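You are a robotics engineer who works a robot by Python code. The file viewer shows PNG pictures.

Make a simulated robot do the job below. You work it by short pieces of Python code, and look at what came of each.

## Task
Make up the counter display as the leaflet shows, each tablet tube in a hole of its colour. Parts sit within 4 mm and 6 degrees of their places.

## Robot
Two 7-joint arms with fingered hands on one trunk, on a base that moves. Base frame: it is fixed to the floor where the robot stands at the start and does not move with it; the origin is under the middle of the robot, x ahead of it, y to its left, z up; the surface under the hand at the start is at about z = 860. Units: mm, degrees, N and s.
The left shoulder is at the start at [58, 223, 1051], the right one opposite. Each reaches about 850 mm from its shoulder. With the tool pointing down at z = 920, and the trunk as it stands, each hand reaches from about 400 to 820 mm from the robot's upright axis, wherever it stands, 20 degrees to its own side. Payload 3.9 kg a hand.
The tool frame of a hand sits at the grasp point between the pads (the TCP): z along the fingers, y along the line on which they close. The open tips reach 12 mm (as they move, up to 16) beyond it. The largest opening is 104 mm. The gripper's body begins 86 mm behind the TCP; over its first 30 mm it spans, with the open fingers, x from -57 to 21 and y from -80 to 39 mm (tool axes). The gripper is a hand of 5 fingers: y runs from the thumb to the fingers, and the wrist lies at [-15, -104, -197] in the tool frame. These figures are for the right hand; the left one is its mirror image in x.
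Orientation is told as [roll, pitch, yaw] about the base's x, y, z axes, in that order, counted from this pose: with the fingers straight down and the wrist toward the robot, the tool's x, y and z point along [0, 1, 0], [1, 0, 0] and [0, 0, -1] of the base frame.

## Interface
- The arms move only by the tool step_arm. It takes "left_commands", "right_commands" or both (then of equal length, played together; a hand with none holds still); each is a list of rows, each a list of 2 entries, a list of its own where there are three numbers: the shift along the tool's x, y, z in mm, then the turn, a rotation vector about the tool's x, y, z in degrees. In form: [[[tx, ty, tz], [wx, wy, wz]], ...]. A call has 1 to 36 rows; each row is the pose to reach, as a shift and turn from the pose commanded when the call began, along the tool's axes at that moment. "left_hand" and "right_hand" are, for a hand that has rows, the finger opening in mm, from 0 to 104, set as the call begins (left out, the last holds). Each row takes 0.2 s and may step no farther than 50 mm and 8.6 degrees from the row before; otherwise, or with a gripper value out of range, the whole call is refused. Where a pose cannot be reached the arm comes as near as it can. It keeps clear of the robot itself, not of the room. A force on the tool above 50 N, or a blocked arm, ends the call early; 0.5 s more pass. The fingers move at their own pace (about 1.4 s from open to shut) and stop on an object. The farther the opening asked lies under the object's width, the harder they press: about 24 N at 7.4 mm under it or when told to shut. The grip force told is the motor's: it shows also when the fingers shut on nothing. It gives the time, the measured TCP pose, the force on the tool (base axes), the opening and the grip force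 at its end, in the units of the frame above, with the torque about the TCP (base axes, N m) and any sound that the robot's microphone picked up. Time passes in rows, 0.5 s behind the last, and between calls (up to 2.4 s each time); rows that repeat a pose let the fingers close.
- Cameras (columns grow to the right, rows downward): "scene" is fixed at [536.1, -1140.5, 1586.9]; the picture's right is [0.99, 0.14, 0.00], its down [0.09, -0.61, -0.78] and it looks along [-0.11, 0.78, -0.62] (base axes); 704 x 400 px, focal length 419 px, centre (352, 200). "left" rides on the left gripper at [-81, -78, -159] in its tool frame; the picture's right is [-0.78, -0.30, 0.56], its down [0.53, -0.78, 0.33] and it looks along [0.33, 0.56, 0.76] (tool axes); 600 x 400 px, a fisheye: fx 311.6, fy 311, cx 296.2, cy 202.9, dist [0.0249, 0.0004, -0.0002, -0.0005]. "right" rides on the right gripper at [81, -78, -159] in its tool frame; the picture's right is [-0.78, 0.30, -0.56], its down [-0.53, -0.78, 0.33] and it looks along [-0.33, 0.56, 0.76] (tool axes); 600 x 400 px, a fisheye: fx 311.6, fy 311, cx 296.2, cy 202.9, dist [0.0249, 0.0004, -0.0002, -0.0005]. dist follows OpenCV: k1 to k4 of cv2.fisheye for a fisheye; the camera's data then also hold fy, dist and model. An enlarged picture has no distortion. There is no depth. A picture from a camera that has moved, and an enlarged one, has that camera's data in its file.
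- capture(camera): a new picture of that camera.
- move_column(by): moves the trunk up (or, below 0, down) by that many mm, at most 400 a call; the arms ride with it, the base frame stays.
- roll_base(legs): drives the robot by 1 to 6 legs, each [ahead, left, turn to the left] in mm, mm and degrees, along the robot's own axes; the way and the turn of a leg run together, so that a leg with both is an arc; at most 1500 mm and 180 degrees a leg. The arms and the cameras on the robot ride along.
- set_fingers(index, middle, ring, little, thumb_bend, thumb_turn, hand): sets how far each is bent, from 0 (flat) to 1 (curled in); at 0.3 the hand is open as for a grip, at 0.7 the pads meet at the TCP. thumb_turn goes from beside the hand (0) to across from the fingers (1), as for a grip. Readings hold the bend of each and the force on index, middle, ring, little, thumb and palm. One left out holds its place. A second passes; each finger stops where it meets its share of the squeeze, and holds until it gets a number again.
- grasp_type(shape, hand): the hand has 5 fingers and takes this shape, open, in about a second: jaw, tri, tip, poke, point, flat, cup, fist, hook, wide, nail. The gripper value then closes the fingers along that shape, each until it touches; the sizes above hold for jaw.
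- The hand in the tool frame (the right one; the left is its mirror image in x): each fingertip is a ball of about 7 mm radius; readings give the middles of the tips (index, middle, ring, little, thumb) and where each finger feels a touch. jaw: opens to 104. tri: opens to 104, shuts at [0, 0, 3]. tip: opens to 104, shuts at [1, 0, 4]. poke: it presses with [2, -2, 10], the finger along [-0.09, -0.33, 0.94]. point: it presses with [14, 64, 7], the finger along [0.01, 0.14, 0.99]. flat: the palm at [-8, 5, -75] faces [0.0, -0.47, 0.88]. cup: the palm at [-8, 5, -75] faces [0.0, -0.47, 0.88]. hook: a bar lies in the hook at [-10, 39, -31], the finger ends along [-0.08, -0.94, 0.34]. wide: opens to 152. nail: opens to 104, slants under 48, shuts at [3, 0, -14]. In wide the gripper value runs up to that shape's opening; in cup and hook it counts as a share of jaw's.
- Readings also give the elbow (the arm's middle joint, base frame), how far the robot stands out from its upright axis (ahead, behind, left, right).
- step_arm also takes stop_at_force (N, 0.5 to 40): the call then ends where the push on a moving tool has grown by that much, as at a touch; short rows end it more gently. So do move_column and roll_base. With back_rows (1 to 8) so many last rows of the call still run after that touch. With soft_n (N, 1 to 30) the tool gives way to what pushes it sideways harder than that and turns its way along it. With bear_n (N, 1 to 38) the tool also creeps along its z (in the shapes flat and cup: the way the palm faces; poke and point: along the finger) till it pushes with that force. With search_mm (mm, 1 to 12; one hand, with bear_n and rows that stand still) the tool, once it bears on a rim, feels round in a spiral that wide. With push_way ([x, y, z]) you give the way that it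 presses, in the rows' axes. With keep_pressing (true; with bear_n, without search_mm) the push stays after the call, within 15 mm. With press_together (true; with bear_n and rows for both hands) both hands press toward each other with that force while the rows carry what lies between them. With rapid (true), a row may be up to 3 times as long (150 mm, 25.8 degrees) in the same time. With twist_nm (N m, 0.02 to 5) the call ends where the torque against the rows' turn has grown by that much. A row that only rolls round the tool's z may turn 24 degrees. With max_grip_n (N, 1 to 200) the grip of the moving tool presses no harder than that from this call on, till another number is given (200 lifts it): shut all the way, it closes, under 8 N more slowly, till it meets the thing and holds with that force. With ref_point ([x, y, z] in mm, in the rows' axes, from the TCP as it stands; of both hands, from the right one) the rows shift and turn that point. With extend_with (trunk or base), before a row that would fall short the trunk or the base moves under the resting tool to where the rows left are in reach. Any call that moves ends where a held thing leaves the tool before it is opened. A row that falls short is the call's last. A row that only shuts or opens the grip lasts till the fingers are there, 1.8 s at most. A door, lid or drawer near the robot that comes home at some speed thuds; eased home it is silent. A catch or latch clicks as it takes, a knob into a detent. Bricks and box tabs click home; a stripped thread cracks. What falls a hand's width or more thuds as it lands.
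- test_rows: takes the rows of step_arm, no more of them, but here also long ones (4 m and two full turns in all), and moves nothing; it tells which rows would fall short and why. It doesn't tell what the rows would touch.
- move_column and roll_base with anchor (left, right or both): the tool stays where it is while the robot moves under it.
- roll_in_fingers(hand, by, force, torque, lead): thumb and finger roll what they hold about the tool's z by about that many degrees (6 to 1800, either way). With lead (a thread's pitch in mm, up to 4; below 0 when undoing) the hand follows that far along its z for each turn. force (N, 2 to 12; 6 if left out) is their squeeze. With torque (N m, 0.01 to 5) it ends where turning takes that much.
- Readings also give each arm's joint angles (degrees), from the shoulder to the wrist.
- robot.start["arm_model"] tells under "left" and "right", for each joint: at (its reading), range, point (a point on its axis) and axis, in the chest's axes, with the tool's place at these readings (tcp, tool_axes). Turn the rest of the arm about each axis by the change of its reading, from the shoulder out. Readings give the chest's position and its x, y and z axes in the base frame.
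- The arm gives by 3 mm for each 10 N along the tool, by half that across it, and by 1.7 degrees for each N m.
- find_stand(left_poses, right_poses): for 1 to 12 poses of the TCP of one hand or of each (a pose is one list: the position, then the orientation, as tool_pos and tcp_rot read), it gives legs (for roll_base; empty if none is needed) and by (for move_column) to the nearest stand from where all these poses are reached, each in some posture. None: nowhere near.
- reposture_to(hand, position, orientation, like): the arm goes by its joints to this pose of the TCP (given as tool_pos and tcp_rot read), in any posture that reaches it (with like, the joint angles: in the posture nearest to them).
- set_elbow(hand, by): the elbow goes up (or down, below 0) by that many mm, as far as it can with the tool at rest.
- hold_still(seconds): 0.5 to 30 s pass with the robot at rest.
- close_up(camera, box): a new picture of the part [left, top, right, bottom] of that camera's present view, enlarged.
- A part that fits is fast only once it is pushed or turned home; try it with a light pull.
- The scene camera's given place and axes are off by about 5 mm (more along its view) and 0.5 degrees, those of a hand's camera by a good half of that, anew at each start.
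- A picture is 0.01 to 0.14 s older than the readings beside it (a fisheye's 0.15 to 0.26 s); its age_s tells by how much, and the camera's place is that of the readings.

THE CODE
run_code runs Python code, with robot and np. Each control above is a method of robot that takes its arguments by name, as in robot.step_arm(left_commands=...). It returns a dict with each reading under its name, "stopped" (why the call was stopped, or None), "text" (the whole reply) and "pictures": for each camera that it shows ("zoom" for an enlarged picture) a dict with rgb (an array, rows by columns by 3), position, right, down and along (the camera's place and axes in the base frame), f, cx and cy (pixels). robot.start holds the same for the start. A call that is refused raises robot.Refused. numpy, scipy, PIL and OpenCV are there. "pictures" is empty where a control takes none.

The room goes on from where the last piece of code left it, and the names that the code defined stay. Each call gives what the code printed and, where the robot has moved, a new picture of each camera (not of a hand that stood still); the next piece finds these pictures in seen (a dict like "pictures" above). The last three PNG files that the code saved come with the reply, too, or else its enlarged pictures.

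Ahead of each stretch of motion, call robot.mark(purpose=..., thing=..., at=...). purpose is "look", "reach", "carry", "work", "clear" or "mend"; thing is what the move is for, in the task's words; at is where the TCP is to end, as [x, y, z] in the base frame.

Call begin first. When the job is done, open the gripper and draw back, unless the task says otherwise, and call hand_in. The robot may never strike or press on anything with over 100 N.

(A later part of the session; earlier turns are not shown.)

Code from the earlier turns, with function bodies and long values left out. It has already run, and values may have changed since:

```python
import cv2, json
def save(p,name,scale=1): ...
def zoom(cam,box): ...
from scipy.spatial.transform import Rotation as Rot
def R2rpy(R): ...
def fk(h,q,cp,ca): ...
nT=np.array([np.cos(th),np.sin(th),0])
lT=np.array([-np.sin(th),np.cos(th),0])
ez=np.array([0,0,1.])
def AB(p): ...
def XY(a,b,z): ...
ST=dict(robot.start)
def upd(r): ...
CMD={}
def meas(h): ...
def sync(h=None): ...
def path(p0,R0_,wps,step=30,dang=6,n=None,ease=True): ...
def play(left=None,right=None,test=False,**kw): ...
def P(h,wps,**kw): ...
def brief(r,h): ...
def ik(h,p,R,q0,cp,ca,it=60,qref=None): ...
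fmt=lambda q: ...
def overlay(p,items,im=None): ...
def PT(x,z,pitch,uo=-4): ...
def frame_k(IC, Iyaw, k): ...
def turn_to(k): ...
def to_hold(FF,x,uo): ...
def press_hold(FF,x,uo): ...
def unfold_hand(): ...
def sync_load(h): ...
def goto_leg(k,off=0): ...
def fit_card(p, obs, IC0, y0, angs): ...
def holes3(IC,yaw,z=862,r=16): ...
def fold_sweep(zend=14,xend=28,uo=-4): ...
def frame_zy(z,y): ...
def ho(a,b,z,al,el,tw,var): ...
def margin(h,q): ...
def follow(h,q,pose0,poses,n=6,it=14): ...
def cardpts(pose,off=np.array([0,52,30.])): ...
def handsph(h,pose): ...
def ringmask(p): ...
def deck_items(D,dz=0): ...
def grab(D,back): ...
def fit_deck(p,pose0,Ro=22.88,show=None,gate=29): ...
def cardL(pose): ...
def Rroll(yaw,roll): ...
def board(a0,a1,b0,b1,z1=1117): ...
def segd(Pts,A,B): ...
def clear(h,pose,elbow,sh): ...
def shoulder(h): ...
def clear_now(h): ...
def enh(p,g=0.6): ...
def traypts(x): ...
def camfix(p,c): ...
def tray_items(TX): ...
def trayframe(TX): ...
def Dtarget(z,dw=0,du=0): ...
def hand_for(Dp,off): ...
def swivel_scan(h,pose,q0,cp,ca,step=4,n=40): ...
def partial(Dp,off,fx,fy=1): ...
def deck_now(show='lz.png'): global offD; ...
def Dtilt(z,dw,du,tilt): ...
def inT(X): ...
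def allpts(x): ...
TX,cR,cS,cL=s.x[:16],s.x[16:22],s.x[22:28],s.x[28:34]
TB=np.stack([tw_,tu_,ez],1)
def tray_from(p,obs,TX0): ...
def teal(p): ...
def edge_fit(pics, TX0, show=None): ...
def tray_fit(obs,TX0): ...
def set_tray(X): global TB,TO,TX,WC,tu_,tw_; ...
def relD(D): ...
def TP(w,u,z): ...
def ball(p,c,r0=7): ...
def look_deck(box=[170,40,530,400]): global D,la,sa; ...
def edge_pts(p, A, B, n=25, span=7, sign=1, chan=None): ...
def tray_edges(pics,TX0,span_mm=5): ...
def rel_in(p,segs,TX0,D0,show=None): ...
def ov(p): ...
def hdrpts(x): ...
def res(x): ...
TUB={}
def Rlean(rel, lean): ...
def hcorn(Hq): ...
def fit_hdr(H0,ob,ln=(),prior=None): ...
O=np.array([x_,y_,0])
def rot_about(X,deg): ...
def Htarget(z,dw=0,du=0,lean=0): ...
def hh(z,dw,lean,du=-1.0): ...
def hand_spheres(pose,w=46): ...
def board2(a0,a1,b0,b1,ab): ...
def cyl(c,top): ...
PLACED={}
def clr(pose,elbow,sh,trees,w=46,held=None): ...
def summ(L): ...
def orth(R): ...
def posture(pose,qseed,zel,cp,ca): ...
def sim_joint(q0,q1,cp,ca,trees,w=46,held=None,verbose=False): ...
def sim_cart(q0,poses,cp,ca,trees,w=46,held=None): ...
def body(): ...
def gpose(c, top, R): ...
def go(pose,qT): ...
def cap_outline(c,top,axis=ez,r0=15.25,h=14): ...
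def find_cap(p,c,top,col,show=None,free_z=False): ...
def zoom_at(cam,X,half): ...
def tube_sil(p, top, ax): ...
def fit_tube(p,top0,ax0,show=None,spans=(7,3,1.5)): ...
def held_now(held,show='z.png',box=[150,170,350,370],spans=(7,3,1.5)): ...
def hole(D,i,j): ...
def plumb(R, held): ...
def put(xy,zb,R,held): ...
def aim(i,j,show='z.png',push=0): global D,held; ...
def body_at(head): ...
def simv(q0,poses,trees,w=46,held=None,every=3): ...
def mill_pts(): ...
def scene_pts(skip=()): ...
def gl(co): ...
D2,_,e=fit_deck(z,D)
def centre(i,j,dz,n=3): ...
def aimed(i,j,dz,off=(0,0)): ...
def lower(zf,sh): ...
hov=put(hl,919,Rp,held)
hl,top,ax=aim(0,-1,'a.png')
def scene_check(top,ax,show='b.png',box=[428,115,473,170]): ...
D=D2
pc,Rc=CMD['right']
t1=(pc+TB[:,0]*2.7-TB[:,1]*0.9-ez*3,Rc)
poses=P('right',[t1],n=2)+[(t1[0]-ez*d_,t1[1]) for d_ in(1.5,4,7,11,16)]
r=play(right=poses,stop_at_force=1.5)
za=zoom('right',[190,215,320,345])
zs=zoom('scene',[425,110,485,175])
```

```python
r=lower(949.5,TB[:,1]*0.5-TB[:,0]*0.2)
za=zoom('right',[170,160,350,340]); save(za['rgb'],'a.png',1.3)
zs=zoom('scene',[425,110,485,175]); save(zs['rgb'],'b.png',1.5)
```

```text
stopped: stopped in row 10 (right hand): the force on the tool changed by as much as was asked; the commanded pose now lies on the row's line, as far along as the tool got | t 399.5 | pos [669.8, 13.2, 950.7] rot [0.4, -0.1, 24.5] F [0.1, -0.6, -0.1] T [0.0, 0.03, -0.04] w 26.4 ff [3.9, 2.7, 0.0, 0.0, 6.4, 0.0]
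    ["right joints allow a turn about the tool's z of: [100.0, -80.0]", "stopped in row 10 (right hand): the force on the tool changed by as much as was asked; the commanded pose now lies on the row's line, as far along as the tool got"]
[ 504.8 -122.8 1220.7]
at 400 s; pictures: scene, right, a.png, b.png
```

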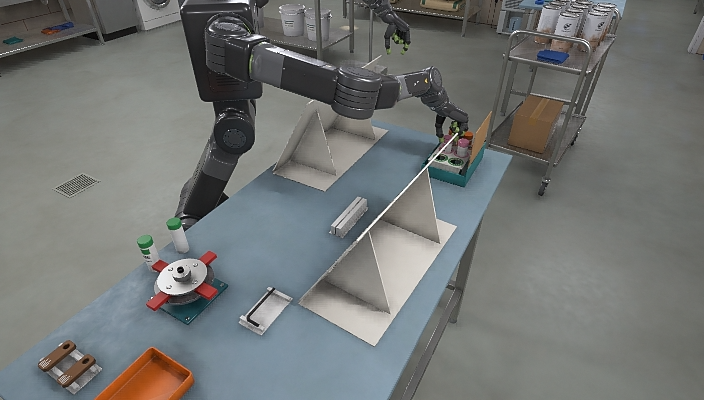

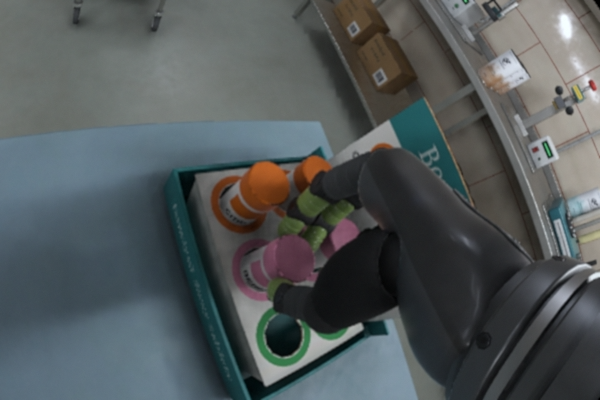

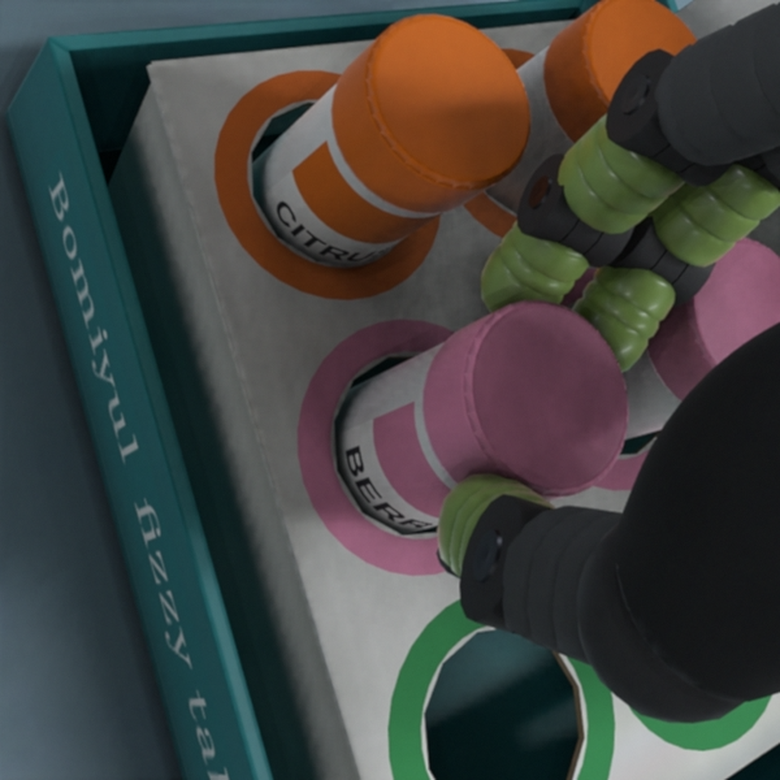

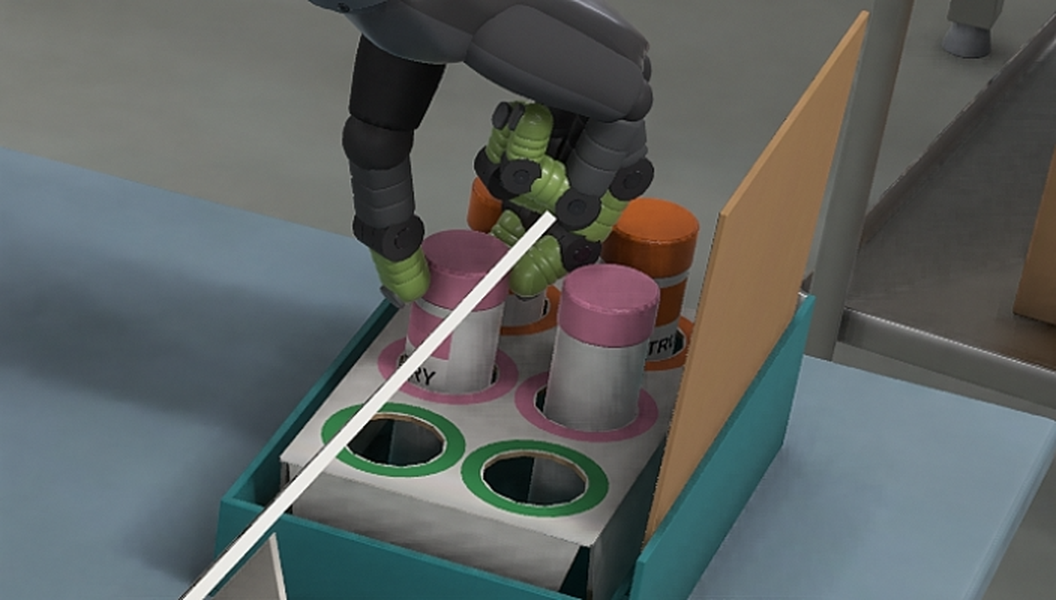

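```python
sync('right'); pc,Rc=CMD['right']
robot.mark(purpose='clear',thing='second pink tablet tube',at=(pc+ez*70-nT*15).round().tolist())
r=play(right=[CMD['right']],right_hand=40,max_grip_n=200); brief(r,'right')
PLACED['pink2']=hole(D,0,-1)
za=zoom('right',[170,160,350,340]); save(za['rgb'],'a.png',1.2)
qnow=np.array(ST['right_joint angles'])
seeds=[np.array(x,float) for x in([126,134,-110,104,35,-78,25],[100,140,-90,110,100,-70,-60],[60,130,-60,110,120,-80,-100],[20,100,-20,110,120,-90,-120],[-20,80,0,110,90,-90,-100],[150,140,-120,110,60,-90,-40])]
for k,leans in(('green1',(18,0)),('green2',(18,0))):
  trees=scene_pts(skip=(k,))
  for lean in leans:
    for head in(17.5,10,4):
        cp_,ca_=body_at(head); out=[]
        for rel in(0,30,60,90,120):
            g=gpose(TUB[k],951.5,Rlean(rel,lean)); best=None
            for s0 in seeds:
                q,e,pts=ik('right',*g,s0,cp_,ca_,it=40)
                if e>2: continue
                m=margin('right',q)
                if best is None or m>best[0]: best=(m,q,pts)
            out.append(f'{rel}:x' if best is None else f"{rel}:m{best[0]:.0f} el{AB(best[2][3]).round().astype(int).tolist()}")
        print(k,lean,head,out)
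```

```text
stopped: None | t 401.1 | pos [668.2, 13.2, 951.4] rot [0.4, -0.2, 24.5] F [0.1, -0.3, 0.5] T [0.03, 0.03, -0.02] w 39.7 ff [0.0, 0.0, 0.0, 0.0, 0.1, 0.0]
    ["right joints allow a turn about the tool's z of: [100.0, -80.0]"]
green1 18 17.5 ['0:m1 el[372, -417, 1237]', '30:x', '60:m5 el[-65, -249, 1073]', '90:m5 el[-59, -310, 1108]', '120:x']
green1 18 10 ['0:x', '30:m3 el[-67, -197, 1030]', '60:m11 el[-84, -265, 1067]', '90:m7 el[-76, -329, 1100]', '120:m0 el[-54, -382, 1133]']
green1 18 4 ['0:m1 el[270, -466, 1366]', '30:m7 el[-86, -210, 1029]', '60:m15 el[-98, -279, 1061]', '90:m8 el[-88, -344, 1093]', '120:m1 el[-63, -399, 1125]']
green1 0 17.5 ['0:m1 el[-40, -195, 1029]', '30:m7 el[-58, -254, 1066]', '60:m7 el[-53, -309, 1099]', '90:m1 el[-37, -354, 1129]', '120:x']
green1 0 10 ['0:m5 el[-63, -209, 1027]', '30:m13 el[-76, -270, 1060]', '60:m9 el[-69, -328, 1091]', '90:m3 el[-51, -376, 1120]', '120:m1 el[56, -465, 1368]']
green1 0 4 ['0:m9 el[-82, -222, 1026]', '30:m17 el[-90, -284, 1054]', '60:m10 el[-81, -344, 1084]', '90:m5 el[-61, -394, 1115]', '120:m7 el[35, -483, 1349]']
green2 18 17.5 ['0:m4 el[-21, -200, 1013]', '30:m8 el[-46, -249, 1051]', '60:m10 el[-48, -305, 1089]', '90:m2 el[-32, -356, 1124]', '120:x']
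green2 18 10 ['0:m7 el[-40, -210, 1008]', '30:m13 el[-65, -260, 1043]', '60:m11 el[-67, -318, 1080]', '90:m3 el[-52, -371, 1115]', '120:x']
green2 18 4 ['0:m11 el[-58, -221, 1006]', '30:m17 el[-79, -271, 1038]', '60:m13 el[-82, -329, 1072]', '90:m5 el[-66, -384, 1108]', '120:x']
green2 0 17.5 ['0:m9 el[-41, -257, 1049]', '30:m11 el[-41, -308, 1083]', '60:m4 el[-28, -354, 1115]', '90:x', '120:x']
green2 0 10 ['0:m14 el[-59, -269, 1041]', '30:m13 el[-59, -322, 1073]', '60:m6 el[-47, -370, 1106]', '90:m0 el[-28, -407, 1136]', '120:m0 el[42, -470, 1334]']
green2 0 4 ['0:m19 el[-73, -280, 1035]', '30:m14 el[-73, -333, 1066]', '60:m8 el[-60, -383, 1099]', '90:m1 el[-40, -422, 1130]', '120:m7 el[23, -485, 1320]']
at 401 s; pictures: scene, right, a.png
```

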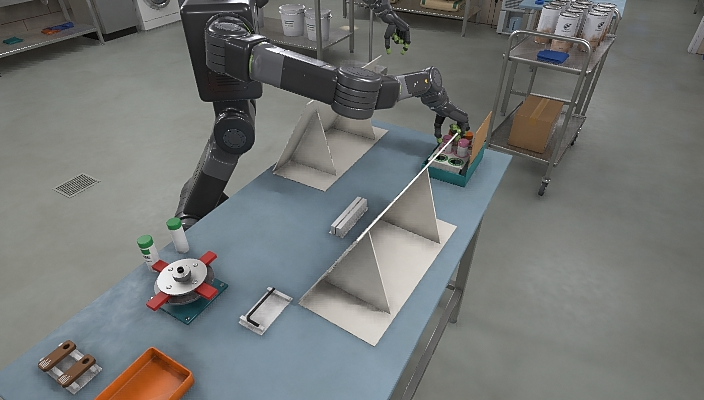

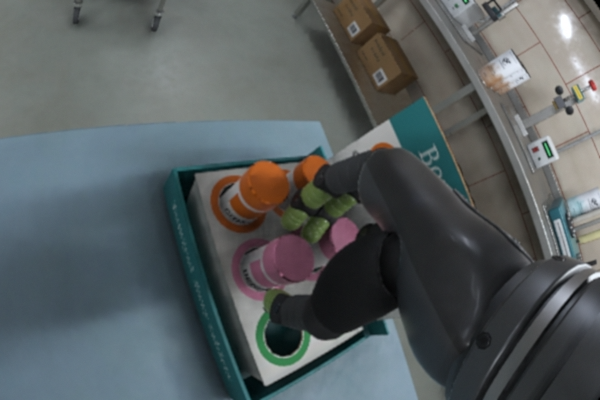

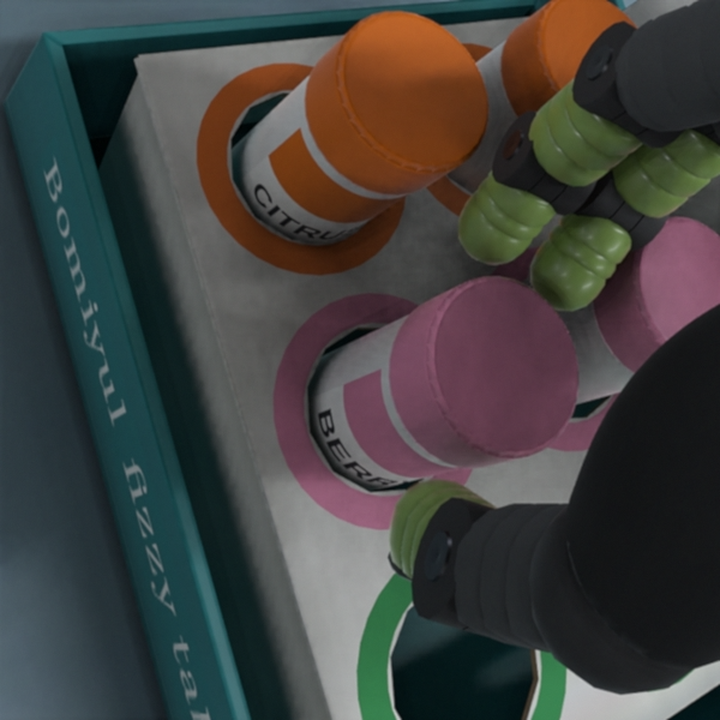

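```python
def best_posture(pose,cp_,ca_,trees,seeds,w=44,cap=60):
    out=[]
    for s0 in seeds:
        q,e,pts=ik('right',*pose,s0,cp_,ca_,it=40)
        if e>2: continue
        for q_,pts_ in swivel_scan('right',pose,q,cp_,ca_,step=6,n=10):
            c=clr(pose,pts_[3],pts_[1],trees,w); arm=min(v[0] for v in c.values()); hand=min(v[1] for v in c.values())
            el=ca_@(pts_[3]-pts_[1])
            if el[1]>-60 and el[0]<50: continue
            out.append((min(margin('right',q_),20)+0.3*min(arm,cap),margin('right',q_),arm,hand,q_,AB(pts_[3])))
    return max(out,key=lambda t:t[0]) if out else None
fmt=lambda b:'x' if b is None else f"m{b[1]:.0f} arm{b[2]:.0f} hand{b[3]:.0f} q{b[4].round().astype(int).tolist()} el{b[5].round().astype(int).tolist()}"
for head in(-6,-12,-18):
    cp_,ca_=body_at(head); print('heading',head)
    for rel in(15,30,46):
        pe=gpose(hole(D,1,-1),954.4,Rlean(rel,0)); print('  place front',rel,fmt(best_posture(pe,cp_,ca_,scene_pts(),[qnow],30)))
    for k,lean in(('green1',0),('green2',0),('green1',18),('green2',18)):
        for rel in(30,60,90):
            print('  pick',k,lean,rel,fmt(best_posture(gpose(TUB[k],951.5,Rlean(rel,lean)),cp_,ca_,scene_pts(skip=(k,)),seeds[:2])))
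```

```text
heading -6
  place front 15 m23 arm102 hand15 q[92, 0, -120, 60, 67, -51, 79] el[414, -94, 1267]
  place front 30 m27 arm107 hand12 q[91, 4, -118, 62, 70, -42, 62] el[420, -115, 1265]
  place front 46 m30 arm108 hand4 q[90, 7, -116, 60, 82, -34, 35] el[424, -130, 1258]
  pick green1 0 30 x
  pick green1 0 60 m9 arm149 hand22 q[55, 137, -115, 119, 155, -40, -121] el[-19, -477, 1390]
  pick green1 0 90 m17 arm149 hand17 q[50, 130, -107, 115, 145, -53, -132] el[27, -494, 1386]
  pick green2 0 30 x
  pick green2 0 60 m10 arm186 hand11 q[63, 137, -116, 103, 152, -54, -122] el[-32, -482, 1361]
  pick green2 0 90 m18 arm168 hand9 q[57, 129, -110, 100, 145, -66, -138] el[18, -500, 1363]
  pick green1 18 30 x
  pick green1 18 60 x
  pick green1 18 90 x
  pick green2 18 30 x
  pick green2 18 60 x
  pick green2 18 90 m10 arm185 hand10 q[64, 137, -117, 102, 152, -61, -158] el[-34, -482, 1357]
heading -12
  place front 15 m17 arm64 hand15 q[83, -6, -104, 51, 58, -56, 67] el[387, -98, 1223]
  place front 30 m20 arm77 hand12 q[85, -3, -107, 53, 67, -46, 51] el[394, -116, 1231]
  place front 46 m20 arm94 hand4 q[89, -3, -116, 51, 91, -34, 24] el[396, -117, 1250]
  pick green1 0 30 m9 arm157 hand23 q[58, 138, -115, 128, 152, -20, -97] el[-79, -468, 1382]
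  pick green1 0 60 m16 arm149 hand22 q[56, 131, -108, 120, 148, -40, -111] el[-43, -489, 1373]
  pick green1 0 90 m20 arm149 hand17 q[74, 127, -109, 115, 126, -66, -112] el[-47, -504, 1309]
  pick green2 0 30 m9 arm200 hand18 q[64, 138, -114, 112, 152, -34, -98] el[-90, -470, 1359]
  pick green2 0 60 m17 arm186 hand11 q[65, 130, -110, 104, 147, -54, -114] el[-56, -493, 1345]
  pick green2 0 90 m21 arm168 hand9 q[82, 126, -110, 100, 126, -78, -121] el[-49, -506, 1286]
  pick green1 18 30 m7 arm171 hand25 q[-53, 127, -72, 137, 104, 81, -39] el[273, -449, 1372]
  pick green1 18 60 m7 arm155 hand26 q[62, 140, -117, 127, 154, -27, -135] el[-93, -462, 1372]
  pick green1 18 90 m15 arm145 hand16 q[58, 132, -110, 118, 149, -47, -148] el[-50, -488, 1368]
  pick green2 18 30 x
  pick green2 18 60 x
  pick green2 18 90 m16 arm185 hand10 q[66, 131, -112, 102, 148, -61, -151] el[-59, -492, 1341]
heading -18
  place front 15 m6 arm59 hand15 q[85, -17, -113, 40, 70, -50, 62] el[355, -76, 1233]
  place front 30 m10 arm63 hand12 q[85, -13, -112, 42, 77, -42, 42] el[363, -96, 1233]
  place front 46 m11 arm60 hand4 q[84, -12, -109, 39, 93, -38, 12] el[365, -103, 1227]
  pick green1 0 30 m16 arm157 hand23 q[55, 130, -107, 128, 145, -18, -86] el[-90, -482, 1374]
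  pick green1 0 60 m21 arm149 hand22 q[74, 126, -109, 119, 128, -49, -91] el[-99, -494, 1310]
  pick green1 0 90 m21 arm149 hand17 q[111, 126, -121, 114, 110, -86, -98] el[-90, -493, 1193]
  pick green2 0 30 m16 arm200 hand18 q[65, 131, -109, 113, 146, -34, -90] el[-108, -481, 1346]
  pick green2 0 60 m20 arm186 hand11 q[85, 127, -111, 104, 128, -63, -98] el[-106, -493, 1277]
  pick green2 0 90 m20 arm168 hand9 q[114, 125, -119, 99, 110, -95, -109] el[-80, -496, 1188]
  pick green1 18 30 m6 arm171 hand25 q[59, 134, -116, 138, -1, -4, 41] el[-117, -466, 1370]
  pick green1 18 60 m15 arm155 hand26 q[61, 132, -111, 127, 147, -25, -125] el[-109, -476, 1360]
  pick green1 18 90 m21 arm145 hand16 q[70, 126, -109, 118, 135, -52, -133] el[-95, -494, 1322]
  pick green2 18 30 m11 arm185 hand20 q[63, 136, -114, 124, 150, -12, -109] el[-132, -460, 1360]
  pick green2 18 60 m14 arm200 hand10 q[70, 133, -112, 112, 146, -41, -126] el[-124, -474, 1332]
  pick green2 18 90 m20 arm185 hand10 q[83, 127, -112, 102, 133, -68, -137] el[-106, -493, 1282]
at 401 s; pictures: none, as the robot has not moved
```

```python
print(O, ST['robot x, y, heading'], {k:ST[k] for k in ST if 'stand' in k})
O=np.array([ST['robot x, y, heading'][0],ST['robot x, y, heading'][1],0.])
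HB=-11; dT=HB-ST['robot x, y, heading'][2]; print(dT)
Rz=lambda d:Rot.from_euler('z',d,degrees=True).as_matrix()
cp,ca=body(); cpB,caB=body_at(HB); pc,Rc=CMD['right']
rise=P('right',[(pc+ez*25,Rc),(pc+ez*70-nT*15-lT*10,Rc)],n=4)
q1=simv(ST['right_joint angles'],rise,scene_pts(),40,every=9)
for rel in(70,85):
    Rg=Rlean(rel,0); g=gpose(TUB['green1'],951.5,Rg); pre=(g[0]+ez*70,Rg)
    b=best_posture(g,cpB,caB,scene_pts(skip=('green1',)),seeds[:2]); print(rel,fmt(b))
    pt=(rot_about(pre[0],-dT),Rz(-dT)@Rg); print('pre-turn',AB(pt[0]).round(),R2rpy(pt[1]).round())
    qT,e,pts=ik('right',*pt,b[4],cp,ca,it=10); print(qT.round(),e)
    print(' joint',sim_joint(q1,qT,cp,ca,scene_pts(),44,verbose=True))
    wps=[(XY(560,130,1075),Rlean(55,0)),(XY(520,-80,1085),Rlean(75,0)),pt]
    poses=path(*rise[-1],wps,step=45,dang=7.5)
    simv(q1,poses,scene_pts(),44,every=4)
    print(len(poses),play(right=rise+poses,test=True))
```

```text
[33.1 -0.7  0. ] [34.3, 1.6, 17.4] {'stands out': [673.0, 309.0, 539.0, 472.0]}
-28.4
0 [618. 259. 966.] e0 q [ 82.  36. -96.  80.  57. -51.  50.] el [ 505. -120. 1225.] {'own': 89, 'mill': 139, 'hdr': 35, 'tubes': 5, 'low': 47}
3 [ 603.  249. 1021.] e0 q [ 87.  40. -94.  88.  60. -57.  51.] el [ 509. -137. 1251.] {'own': 105, 'mill': 163, 'hdr': 61, 'tubes': 55, 'low': 102}
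{'own': (89, 148), 'mill': (139, 184), 'hdr': (155, 35), 'tubes': (179, 5), 'low': (209, 47)}
70 m18 arm148 hand19 q[55, 129, -107, 118, 146, -45, -117] el[-26, -494, 1373]
pre-turn [ 383. -299. 1018.] [ 0.  0. 77.]
[  51.  138.  -95.  122.  149.  -54. -112.] 1.8198773652309366e-13
    [ 603.  249. 1021.] [ 0. -0. 24.] [ 509. -137. 1251.]
    [596.  79. 947.] [ 1. 16. 38.] [ 492. -250. 1233.]
    [550. -70. 917.] [ 9. 21. 54.] [ 441. -351. 1241.]
    [ 486. -184.  925.] [15. 16. 66.] [ 364. -425. 1278.]
    [ 425. -259.  962.] [12.  6. 73.] [ 275. -459. 1338.]
    [ 383. -299. 1018.] [-0.  0. 77.] [ 186. -448. 1410.]
 joint {'own': (105, 137), 'mill': (56, -9), 'hdr': (179, 45), 'tubes': (231, 32), 'low': (194, 5)}
0 [ 597.  232. 1029.] e0 q [ 88.  43. -94.  92.  61. -58.  50.] el [ 509. -157. 1255.] {'own': 111, 'mill': 166, 'hdr': 68, 'tubes': 63, 'low': 110}
4 [ 559.  123. 1075.] e0 q [ 93.  64. -92. 114.  69. -59.  40.] el [ 486. -273. 1274.] {'own': 142, 'mill': 136, 'hdr': 124, 'tubes': 144, 'low': 157}
8 [ 528.  -38. 1083.] e0 q [ 94.  96. -91. 125.  93. -56.  -3.] el [ 378. -415. 1265.] {'own': 134, 'mill': 102, 'hdr': 239, 'tubes': 276, 'low': 180}
12 [ 457. -181. 1054.] e0 q [ 95. 124. -96. 128. 114. -64. -49.] el [ 229. -477. 1250.] {'own': 132, 'mill': 142, 'hdr': 388, 'tubes': 243, 'low': 150}
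16 [ 393. -283. 1023.] e0 q [  95.  141. -100.  123.  119.  -79.  -80.] el [ 132. -476. 1241.] {'own': 169, 'mill': 178, 'hdr': 508, 'tubes': 224, 'low': 143}
17 [ 383. -299. 1018.] e0 q [  95.  143. -101.  122.  119.  -81.  -85.] el [ 120. -474. 1240.] {'own': 169, 'mill': 183, 'hdr': 526, 'tubes': 207, 'low': 130}
{'own': (111, 132), 'mill': (166, 97), 'hdr': (215, 68), 'tubes': (226, 63), 'low': (236, 110)}
18 every row is in reach
right fingertips at the last pose, as now bent (base frame): [[242.0, -391.0, 1013.0], [259.0, -395.0, 1013.0], [267.0, -433.0, 1074.0], [277.0, -435.0, 1079.0], [238.0, -446.0, 1014.0]]
85 m20 arm148 hand17 q[59, 127, -105, 116, 137, -56, -119] el[-20, -503, 1354]
pre-turn [ 383. -299. 1018.] [ 0.  0. 92.]
[  57.  135.  -93.  119.  140.  -65. -114.] 3.0212691549237007e-13
    [ 603.  249. 1021.] [ 0. -0. 24.] [ 509. -137. 1251.]
    [606.  80. 957.] [-2. 16. 38.] [ 494. -246. 1236.]
    [567. -70. 929.] [ 5. 23. 56.] [ 447. -344. 1242.]
    [ 505. -187.  935.] [13. 19. 73.] [ 374. -418. 1272.]
    [ 439. -263.  967.] [11.  9. 84.] [ 287. -458. 1321.]
    [ 383. -299. 1018.] [-0.  0. 92.] [ 196. -459. 1383.]
 joint {'own': (105, 143), 'mill': (59, -8), 'hdr': (182, 45), 'tubes': (233, 35), 'low': (212, 17)}
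0 [ 597.  232. 1029.] e0 q [ 88.  43. -94.  92.  61. -58.  50.] el [ 509. -157. 1255.] {'own': 111, 'mill': 166, 'hdr': 68, 'tubes': 63, 'low': 110}
4 [ 559.  123. 1075.] e0 q [ 93.  64. -92. 114.  69. -59.  40.] el [ 486. -273. 1274.] {'own': 142, 'mill': 136, 'hdr': 124, 'tubes': 144, 'low': 157}
8 [ 528.  -38. 1083.] e0 q [ 94.  96. -91. 125.  93. -56.  -3.] el [ 378. -415. 1265.] {'own': 134, 'mill': 102, 'hdr': 239, 'tubes': 276, 'low': 180}
12 [ 457. -181. 1054.] e0 q [ 95. 122. -96. 126. 117. -68. -56.] el [ 241. -475. 1251.] {'own': 128, 'mill': 144, 'hdr': 391, 'tubes': 244, 'low': 150}
16 [ 393. -283. 1023.] e0 q [  95.  136. -100.  121.  121.  -85.  -90.] el [ 161. -479. 1244.] {'own': 169, 'mill': 183, 'hdr': 505, 'tubes': 231, 'low': 146}
17 [ 383. -299. 1018.] e0 q [  95.  138. -101.  119.  120.  -87.  -95.] el [ 150. -478. 1244.] {'own': 169, 'mill': 188, 'hdr': 523, 'tubes': 214, 'low': 132}
{'own': (111, 128), 'mill': (166, 97), 'hdr': (215, 68), 'tubes': (231, 63), 'low': (238, 110)}
18 every row is in reach
right fingertips at the last pose, as now bent (base frame): [[235.0, -392.0, 1013.0], [253.0, -392.0, 1013.0], [269.0, -426.0, 1074.0], [280.0, -426.0, 1079.0], [245.0, -447.0, 1014.0]]
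at 401 s; pictures: scene
```

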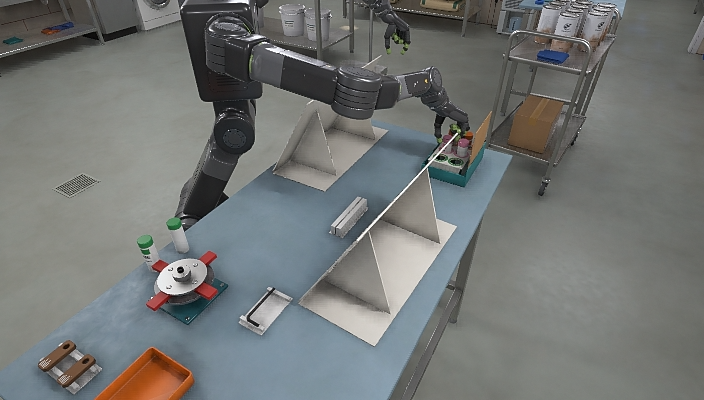

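```python
def simq(q0,poses,cp_,ca_,trees,w=44,held=None):
    q=np.array(q0,float); L=[]; m=99; em=0
    for pp in poses:
        q,e,pts=ik('right',*pp,q,cp_,ca_,it=10); L.append(clr(pp,pts[3],pts[1],trees,w,held)); m=min(m,margin('right',q)); em=max(em,e)
    print('   margin %.0f err %.1f'%(m,em),'q',q.round().astype(int).tolist(),'el',AB(pts[3]).round().astype(int).tolist(),summ(L)); return q
hv=(np.array([0,1.,-4]),np.array([0,0,1.]))
for HB in(-10,-14):
    print('HB',HB); dT=HB-17.4; cpB,caB=body_at(HB)
    Rg=Rlean(85,0); g=gpose(TUB['green1'],951.5,Rg); pre=(g[0]+ez*65,Rg); pt=(rot_about(pre[0],-dT),Rz(-dT)@Rg)
    q=simq(q1,path(*rise[-1],[(XY(560,130,1075),Rlean(55,0)),(XY(520,-80,1085),Rlean(80,0)),pt],step=45,dang=7.5),cp,ca,scene_pts())
    q=simq(q,path(*pre,[g],n=4),cpB,caB,scene_pts(skip=('green1',)))
    Rp=Rlean(42,0); hov=put(hole(D,1,-1),919,Rp,hv)
    q=simq(q,path(*g,[(g[0]+ez*70,Rg),(XY(330,-360,1070),Rlean(65,0)),(XY(480,-180,1085),Rlean(48,0)),(XY(565,60,1075),Rp),(hov[0]+ez*25-nT*8-lT*14,Rp),hov,(hov[0]-ez*56,Rp)],step=45,dang=7.5),cpB,caB,scene_pts(skip=('green1',)),30,hv)
    Rg2=Rlean(92,20); g2=gpose(TUB['green2'],951.5,Rg2)
    q=simq(q,path(hov[0]-ez*56,Rp,[(hov[0]+ez*20,Rp),(XY(565,60,1075),Rp),(XY(480,-200,1085),Rlean(60,8)),(XY(320,-430,1055),Rlean(82,16)),(g2[0]+ez*55,Rg2),g2,(g2[0]+ez*110,Rg2)],step=45,dang=7.5),cpB,caB,scene_pts(skip=('green1','green2')))
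    HA=15; cpA,caA=body_at(HA); st=(rot_about(g2[0]+ez*110,HA-HB),Rz(HA-HB)@Rg2); print('   after turn',AB(st[0]).round())
    Ra=Rlean(132,20); ga=gpose(hole(D,1,1),954.4,Ra)
    q=simq(q,path(*st,[(XY(520,-150,1100),Rlean(122,20)),(XY(600,60,1085),Ra),(ga[0]+ez*85-lT*25-nT*5,Ra),(ga[0]+ez*55,Ra),ga],step=45,dang=7.5),cpA,caA,scene_pts(skip=('green1','green2')),30)
```

```text
HB -10
   margin 8 err 0.0 q [94, 139, -102, 119, 120, -87, -96] el [142, -478, 1247] {'own': (111, 127), 'mill': (165, 96), 'hdr': (215, 68), 'tubes': (231, 63), 'low': (232, 109)}
   margin 8 err 0.0 q [97, 138, -115, 116, 114, -79, -101] el [-88, -477, 1229] {'own': (257, 308), 'mill': (393, 304), 'hdr': (709, 744), 'tubes': (148, 16), 'low': (168, 42)}
   margin 8 err 0.0 q [79, 3, -93, 55, 64, -47, 31] el [402, -136, 1201] {'own': (68, 119, 171), 'mill': (149, 85, 54), 'hdr': (161, 38, 77), 'tubes': (167, 6, 21), 'low': (186, 32, -13)}
   margin 1 err 0.0 q [93, 146, -93, 106, 129, -93, -126] el [-126, -452, 1254] {'own': (77, 111), 'mill': (156, 84), 'hdr': (172, 41), 'tubes': (205, 12), 'low': (193, 51)}
   after turn [ 387. -391. 1058.]
   margin 3 err 0.0 q [76, 34, -87, 49, 123, -60, -101] el [494, -129, 1200] {'own': (80, 153), 'mill': (37, 55), 'hdr': (94, 21), 'tubes': (195, 5), 'low': (197, 29)}
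HB -14
   margin 14 err 0.0 q [94, 133, -102, 119, 121, -85, -95] el [181, -480, 1249] {'own': (111, 129), 'mill': (166, 96), 'hdr': (215, 68), 'tubes': (237, 63), 'low': (238, 109)}
   margin 15 err 0.0 q [96, 130, -115, 115, 116, -76, -100] el [-88, -491, 1238] {'own': (270, 308), 'mill': (393, 304), 'hdr': (723, 744), 'tubes': (148, 16), 'low': (168, 42)}
   margin 14 err 0.0 q [79, -3, -95, 49, 69, -45, 26] el [384, -125, 1204] {'own': (57, 119, 171), 'mill': (151, 85, 54), 'hdr': (161, 38, 77), 'tubes': (167, 6, 21), 'low': (186, 32, -13)}
   margin 7 err 0.0 q [93, 140, -93, 107, 129, -91, -124] el [-132, -463, 1254] {'own': (67, 111), 'mill': (159, 84), 'hdr': (172, 41), 'tubes': (205, 12), 'low': (193, 51)}
   after turn [ 415. -365. 1058.]
   margin 9 err 0.0 q [76, 34, -87, 49, 124, -59, -102] el [494, -129, 1201] {'own': (81, 154), 'mill': (37, 55), 'hdr': (94, 21), 'tubes': (195, 5), 'low': (197, 29)}
at 401 s; pictures: none, as the robot has not moved
```

```python
HB=-14; dT=HB-17.4; cpB,caB=body_at(HB)
def left_spheres(pose,el,sh):
    Rm=pose[1].copy(); Rm[:,0]*=-1; C_,rad_=hand_spheres((pose[0],Rm),100); wr=C_[-3]
    A=np.array([sh+(el-sh)*f for f in np.linspace(0,1,10)]+[el+(wr-el)*f for f in np.linspace(0,1,10)])
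    return np.vstack([C_,A]),np.r_[rad_,np.full(10,58.),np.linspace(58,46,10)]
print(ST['left_elbow'],ST['left_fingertips'],ST['left_joint angles'],shoulder('left'))
CL,rL=left_spheres(meas('left'),np.array(ST['left_elbow']),shoulder('left')); trees=scene_pts()
for d_ in np.linspace(0,dT,6):
    X=rot_about(CL,d_); print(round(d_),AB(X[0]).round(),{k:int((t_.query(X)[0]-rL).min()) for k,t_ in trees.items()})
Rp=Rlean(42,0); hov=put(hole(D,1,-1),919,Rp,hv)
X=rot_about(CL,dT)
for pp in [(XY(565,60,1075),Rp),(hov[0]+ez*25-nT*8-lT*14,Rp),hov,(hov[0]-ez*56,Rp)]:
    C_,rad_=hand_spheres(pp,40); dd=np.linalg.norm(C_[:,None]-X[None],axis=2)-rad_[:,None]-rL[None]; print(dd.min().round(),np.unravel_index(dd.argmin(),dd.shape))
```

```text
[106.9, 506.4, 1345.7] [[-5.1, 23.6, 4.2], [8.6, -3.9, -46.8], [25.0, -6.6, -56.0], [35.5, -7.5, -61.4], [1.2, -26.4, 2.9]] [113.0, 49.4, -119.2, 98.2, 76.0, -55.6, 60.7] [ -21.5  217.4 1266. ]
0 [ 340.  587. 1069.] {'own': 135, 'mill': 596, 'hdr': 439, 'tubes': 385, 'low': 364}
-6 [ 401.  550. 1069.] {'own': 109, 'mill': 546, 'hdr': 367, 'tubes': 320, 'low': 303}
-13 [ 457.  506. 1069.] {'own': 77, 'mill': 495, 'hdr': 295, 'tubes': 256, 'low': 246}
-19 [ 508.  456. 1069.] {'own': 70, 'mill': 443, 'hdr': 225, 'tubes': 195, 'low': 197}
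-25 [ 554.  402. 1069.] {'own': 96, 'mill': 390, 'hdr': 158, 'tubes': 142, 'low': 163}
-31 [ 593.  342. 1069.] {'own': 132, 'mill': 337, 'hdr': 105, 'tubes': 110, 'low': 153}
138.0 (np.int64(26), np.int64(26))
26.0 (np.int64(26), np.int64(26))
39.0 (np.int64(26), np.int64(26))
80.0 (np.int64(26), np.int64(20))
at 401 s; pictures: none, as the robot has not moved
```

```python
Rg=Rlean(85,0); g=gpose(TUB['green1'],951.5,Rg); pre=(g[0]+ez*65,Rg); pt=(rot_about(pre[0],-dT),Rz(-dT)@Rg)
poses=path(*rise[-1],[(XY(560,130,1075),Rlean(55,0)),(XY(520,-80,1085),Rlean(80,0)),pt],step=45,dang=7.5)
sync('left'); pl,Rl=CMD['left']; lp=P('left',[(rot_about(pl,14),Rz(14)@Rl)],n=len(poses))
t=play(right=rise+poses,left=[CMD['left']]*len(rise)+lp,test=True); print(t); assert t.startswith('every row')
# sweep of the right arm during the turn
qq=simq(q1,poses,cp,ca,scene_pts()); _,_,pts,_=fk('right',qq,cp,ca)
print(summ([clr((rot_about(pt[0],d_),Rz(d_)@pt[1]),rot_about(pts[3],d_),rot_about(pts[1],d_),scene_pts(),46) for d_ in np.linspace(0,dT,10)]))
r=play(right=rise); brief(r,'right'); assert not r['stopped']
robot.mark(purpose='reach',thing='green tablet tube',at=g[0].round().tolist())
r=play(right=poses,left=lp,right_hand=48); brief(r,'right'); print(r['right_joint angles'],AB(r['right_elbow']),(meas('right')[0]-pt[0]).round(1),r['left_tool_pos'],r['left_elbow'])
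CL,rL=left_spheres(meas('left'),np.array(ST['left_elbow']),shoulder('left')); trees=scene_pts()
for d_ in np.linspace(0,dT,4):
    X=rot_about(CL,d_); print(round(d_),AB(X[0]).round(),{k:int((t_.query(X)[0]-rL).min()) for k,t_ in trees.items()})
```

```text
every row is in reach
left fingertips at the last pose, as now bent (base frame): [[387.0, 512.0, 1072.0], [358.0, 511.0, 1124.0], [347.0, 523.0, 1132.0], [340.0, 531.0, 1138.0], [344.0, 487.0, 1076.0]]
right fingertips at the last pose, as now bent (base frame): [[255.0, -381.0, 1008.0], [273.0, -380.0, 1008.0], [292.0, -414.0, 1070.0], [303.0, -413.0, 1075.0], [269.0, -436.0, 1009.0]]
   margin 14 err 0.0 q [94, 133, -102, 119, 121, -85, -95] el [181, -480, 1249] {'own': (111, 129), 'mill': (166, 96), 'hdr': (215, 68), 'tubes': (237, 63), 'low': (238, 109)}
{'own': (169, 178), 'mill': (193, 171), 'hdr': (581, 498), 'tubes': (213, 53), 'low': (228, 67)}
stopped: None | t 402.3 | pos [650.5, 9.1, 1021.3] rot [0.4, -0.3, 24.5] F [0.0, -0.9, 0.2] T [0.01, 0.0, -0.02] w 39.7 ff [0.0, 0.1, 0.1, 0.1, 0.0, 0.0]
    ["right joints allow a turn about the tool's z of: [120.0, -100.0]"]
stopped: None | t 407.2 | pos [265.4, -407.7, 1013.3] rot [-0.3, 0.0, 94.7] F [0.1, 0.3, 1.1] T [-0.03, -0.02, 0.02] w 46.1 ff [0.1, 0.0, 0.1, 0.1, 0.1, 0.0]
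    ["left joints allow a turn about the tool's z of: [190.0, -150.0]", "right joints allow a turn about the tool's z of: [70.0, -120.0]"]
[94.5, 133.0, -102.3, 119.1, 120.1, -84.9, -94.5] [ 180.6 -481.  1249.4] [-2.6 -0.3  0.3] [365.4, 501.4, 1076.9] [-16.4, 541.9, 1314.9]
0 [ 192.  644. 1070.] {'own': 216, 'mill': 700, 'hdr': 570, 'tubes': 520, 'low': 502}
-10 [ 304.  604. 1070.] {'own': 152, 'mill': 624, 'hdr': 479, 'tubes': 422, 'low': 398}
-21 [ 407.  545. 1070.] {'own': 105, 'mill': 542, 'hdr': 360, 'tubes': 313, 'low': 297}
-31 [ 497.  468. 1070.] {'own': 68, 'mill': 455, 'hdr': 241, 'tubes': 208, 'low': 208}
at 407 s; pictures: scene, right, left
```

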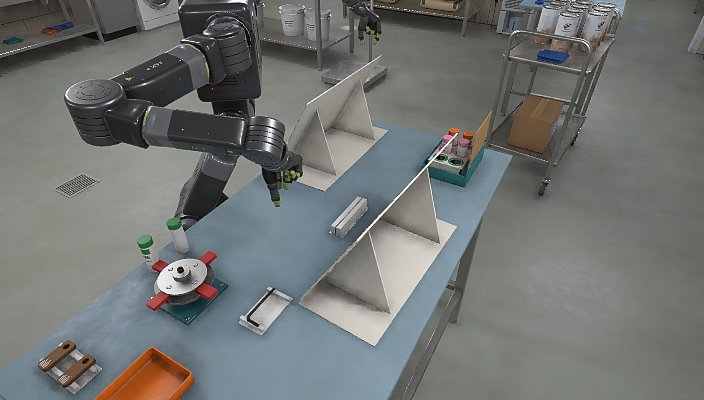

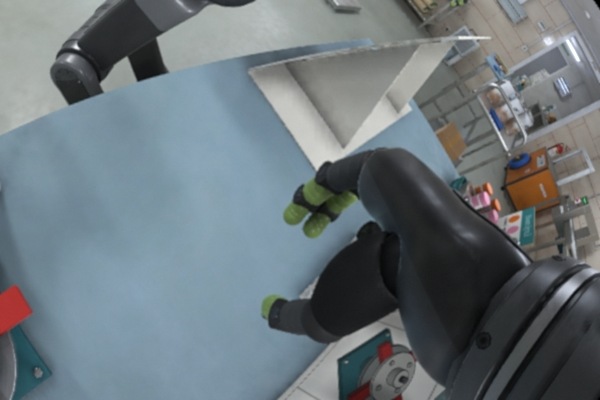

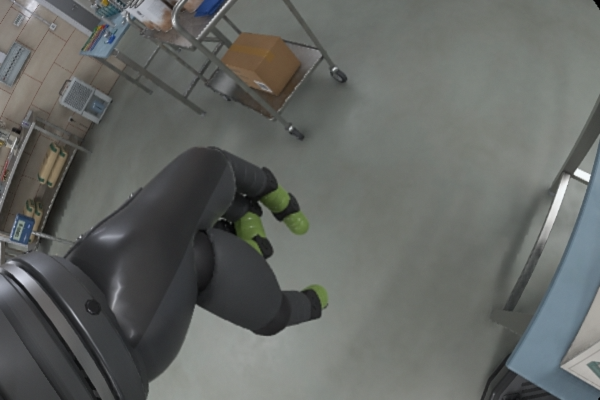

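```python
r=upd(robot.roll_base(legs=[[0,0,float(dT)]])); sync(); brief(r,'right'); print(ST['robot x, y, heading'],(meas('right')[0]-pre[0]).round(1),AB(r['right_elbow']))
z=zoom_at('right',TUB['green1'],55); c,f=find_cap(z,TUB['green1'],951.5,'g','z.png'); print(c,f,c-TUB['green1'])
```

```text
stopped: None | t 409.2 | pos [19.6, -468.8, 1012.0] rot [-0.5, 0.0, 63.7] F [0.3, -0.8, -0.2] T [-0.01, 0.02, 0.03] w 46.1 ff [0.1, 0.0, 0.1, 0.0, 0.0, 0.1]
[33.8, 2.9, -13.7] [-1.1  0.5 -1. ] [ -99.2 -485.1 1245.9]
[  23.3 -470.5  951.5] 0.64 [ 2.6 -1.3  0. ]
at 409 s; pictures: scene, right, left, z.png
```

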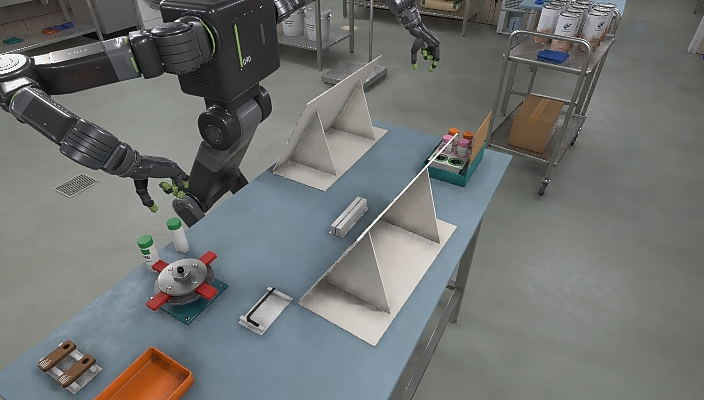

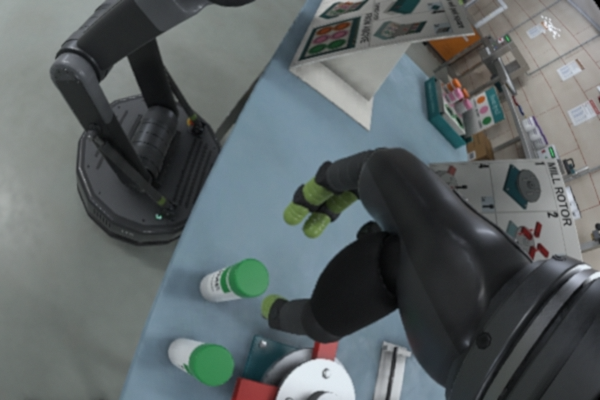

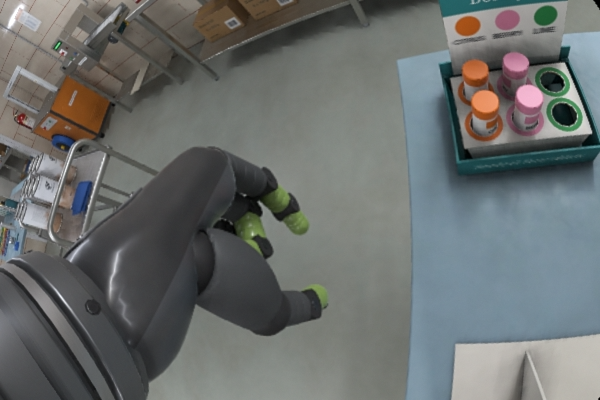

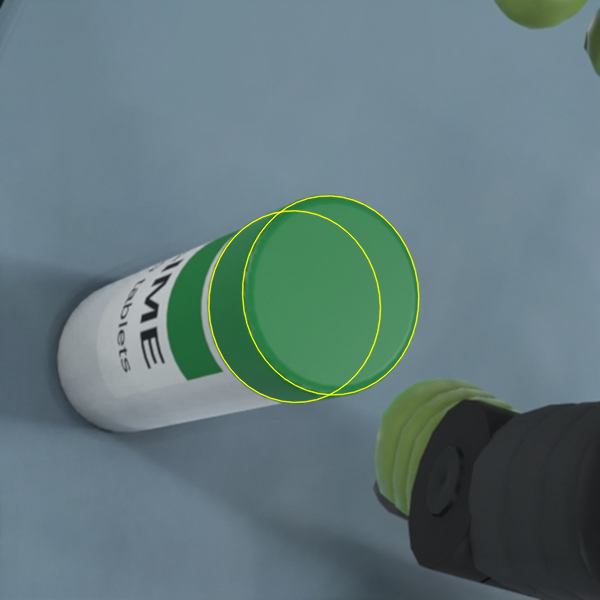

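```python
TUB['green1']=(TUB['green1']+c)/2
cp,ca=body(); g=gpose(TUB['green1'],951.5,Rg)
poses=P('right',[(g[0]+ez*25,Rg),g],n=5)+[g]
print(sim_cart(ST['right_joint angles'],poses,cp,ca,scene_pts(skip=('green1',)),48)[0])
t=play(right=poses,test=True); assert t.startswith('every row')
r=play(right=poses); brief(r,'right'); assert not r['stopped']
err=meas('right')[0]-g[0]; print(err.round(1)); assert np.abs(err).max()<3
r=play(right=[CMD['right']],right_hand=20,max_grip_n=9); brief(r,'right'); print(r['right_fingertips'],r['right_touch'])
p,R=meas('right'); held=((TUB['green1']-p)@R,-ez@R)
h2=held_now(held)
```

```text
{'own': (274, 306), 'mill': (392, 303), 'hdr': (727, 742), 'tubes': (148, 15), 'low': (167, 42)}
stopped: None | t 410.6 | pos [23.2, -470.8, 947.4] rot [0.0, 0.1, 63.1] F [0.2, 0.6, 0.9] T [0.0, -0.03, 0.02] w 46.1 ff [0.0, 0.0, 0.0, 0.0, 0.0, 0.0]
    ["right joints allow a turn about the tool's z of: [70.0, -130.0]"]
[ 1.2 -0.9 -0.6]
stopped: None | t 412.0 | pos [23.4, -470.5, 947.8] rot [-0.1, 0.1, 63.1] F [-0.4, 0.2, -0.1] T [-0.04, 0.02, -0.01] w 27.1 ff [3.6, 3.2, 0.1, 0.1, 7.1, 0.0]
    ["right joints allow a turn about the tool's z of: [70.0, -130.0]"]
[[9.3, 19.8, 3.4], [-9.3, 20.0, 3.9], [-24.6, -6.5, -61.9], [-35.9, -6.6, -67.6], [0.3, -18.7, 2.7]] [[8.7, 14.9, 2.4], [-6.2, 14.7, 3.5], None, None, [-0.8, -14.3, 3.2]]
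tube fit 0.83 93 top in tool [ 1.2  3.2 -3.4] tilt (w,u) deg [ 0.1 -2.5] bottom shift vs prior [ 0.8 -0.6 -0.2]
at 412 s; pictures: scene, right, z.png
```

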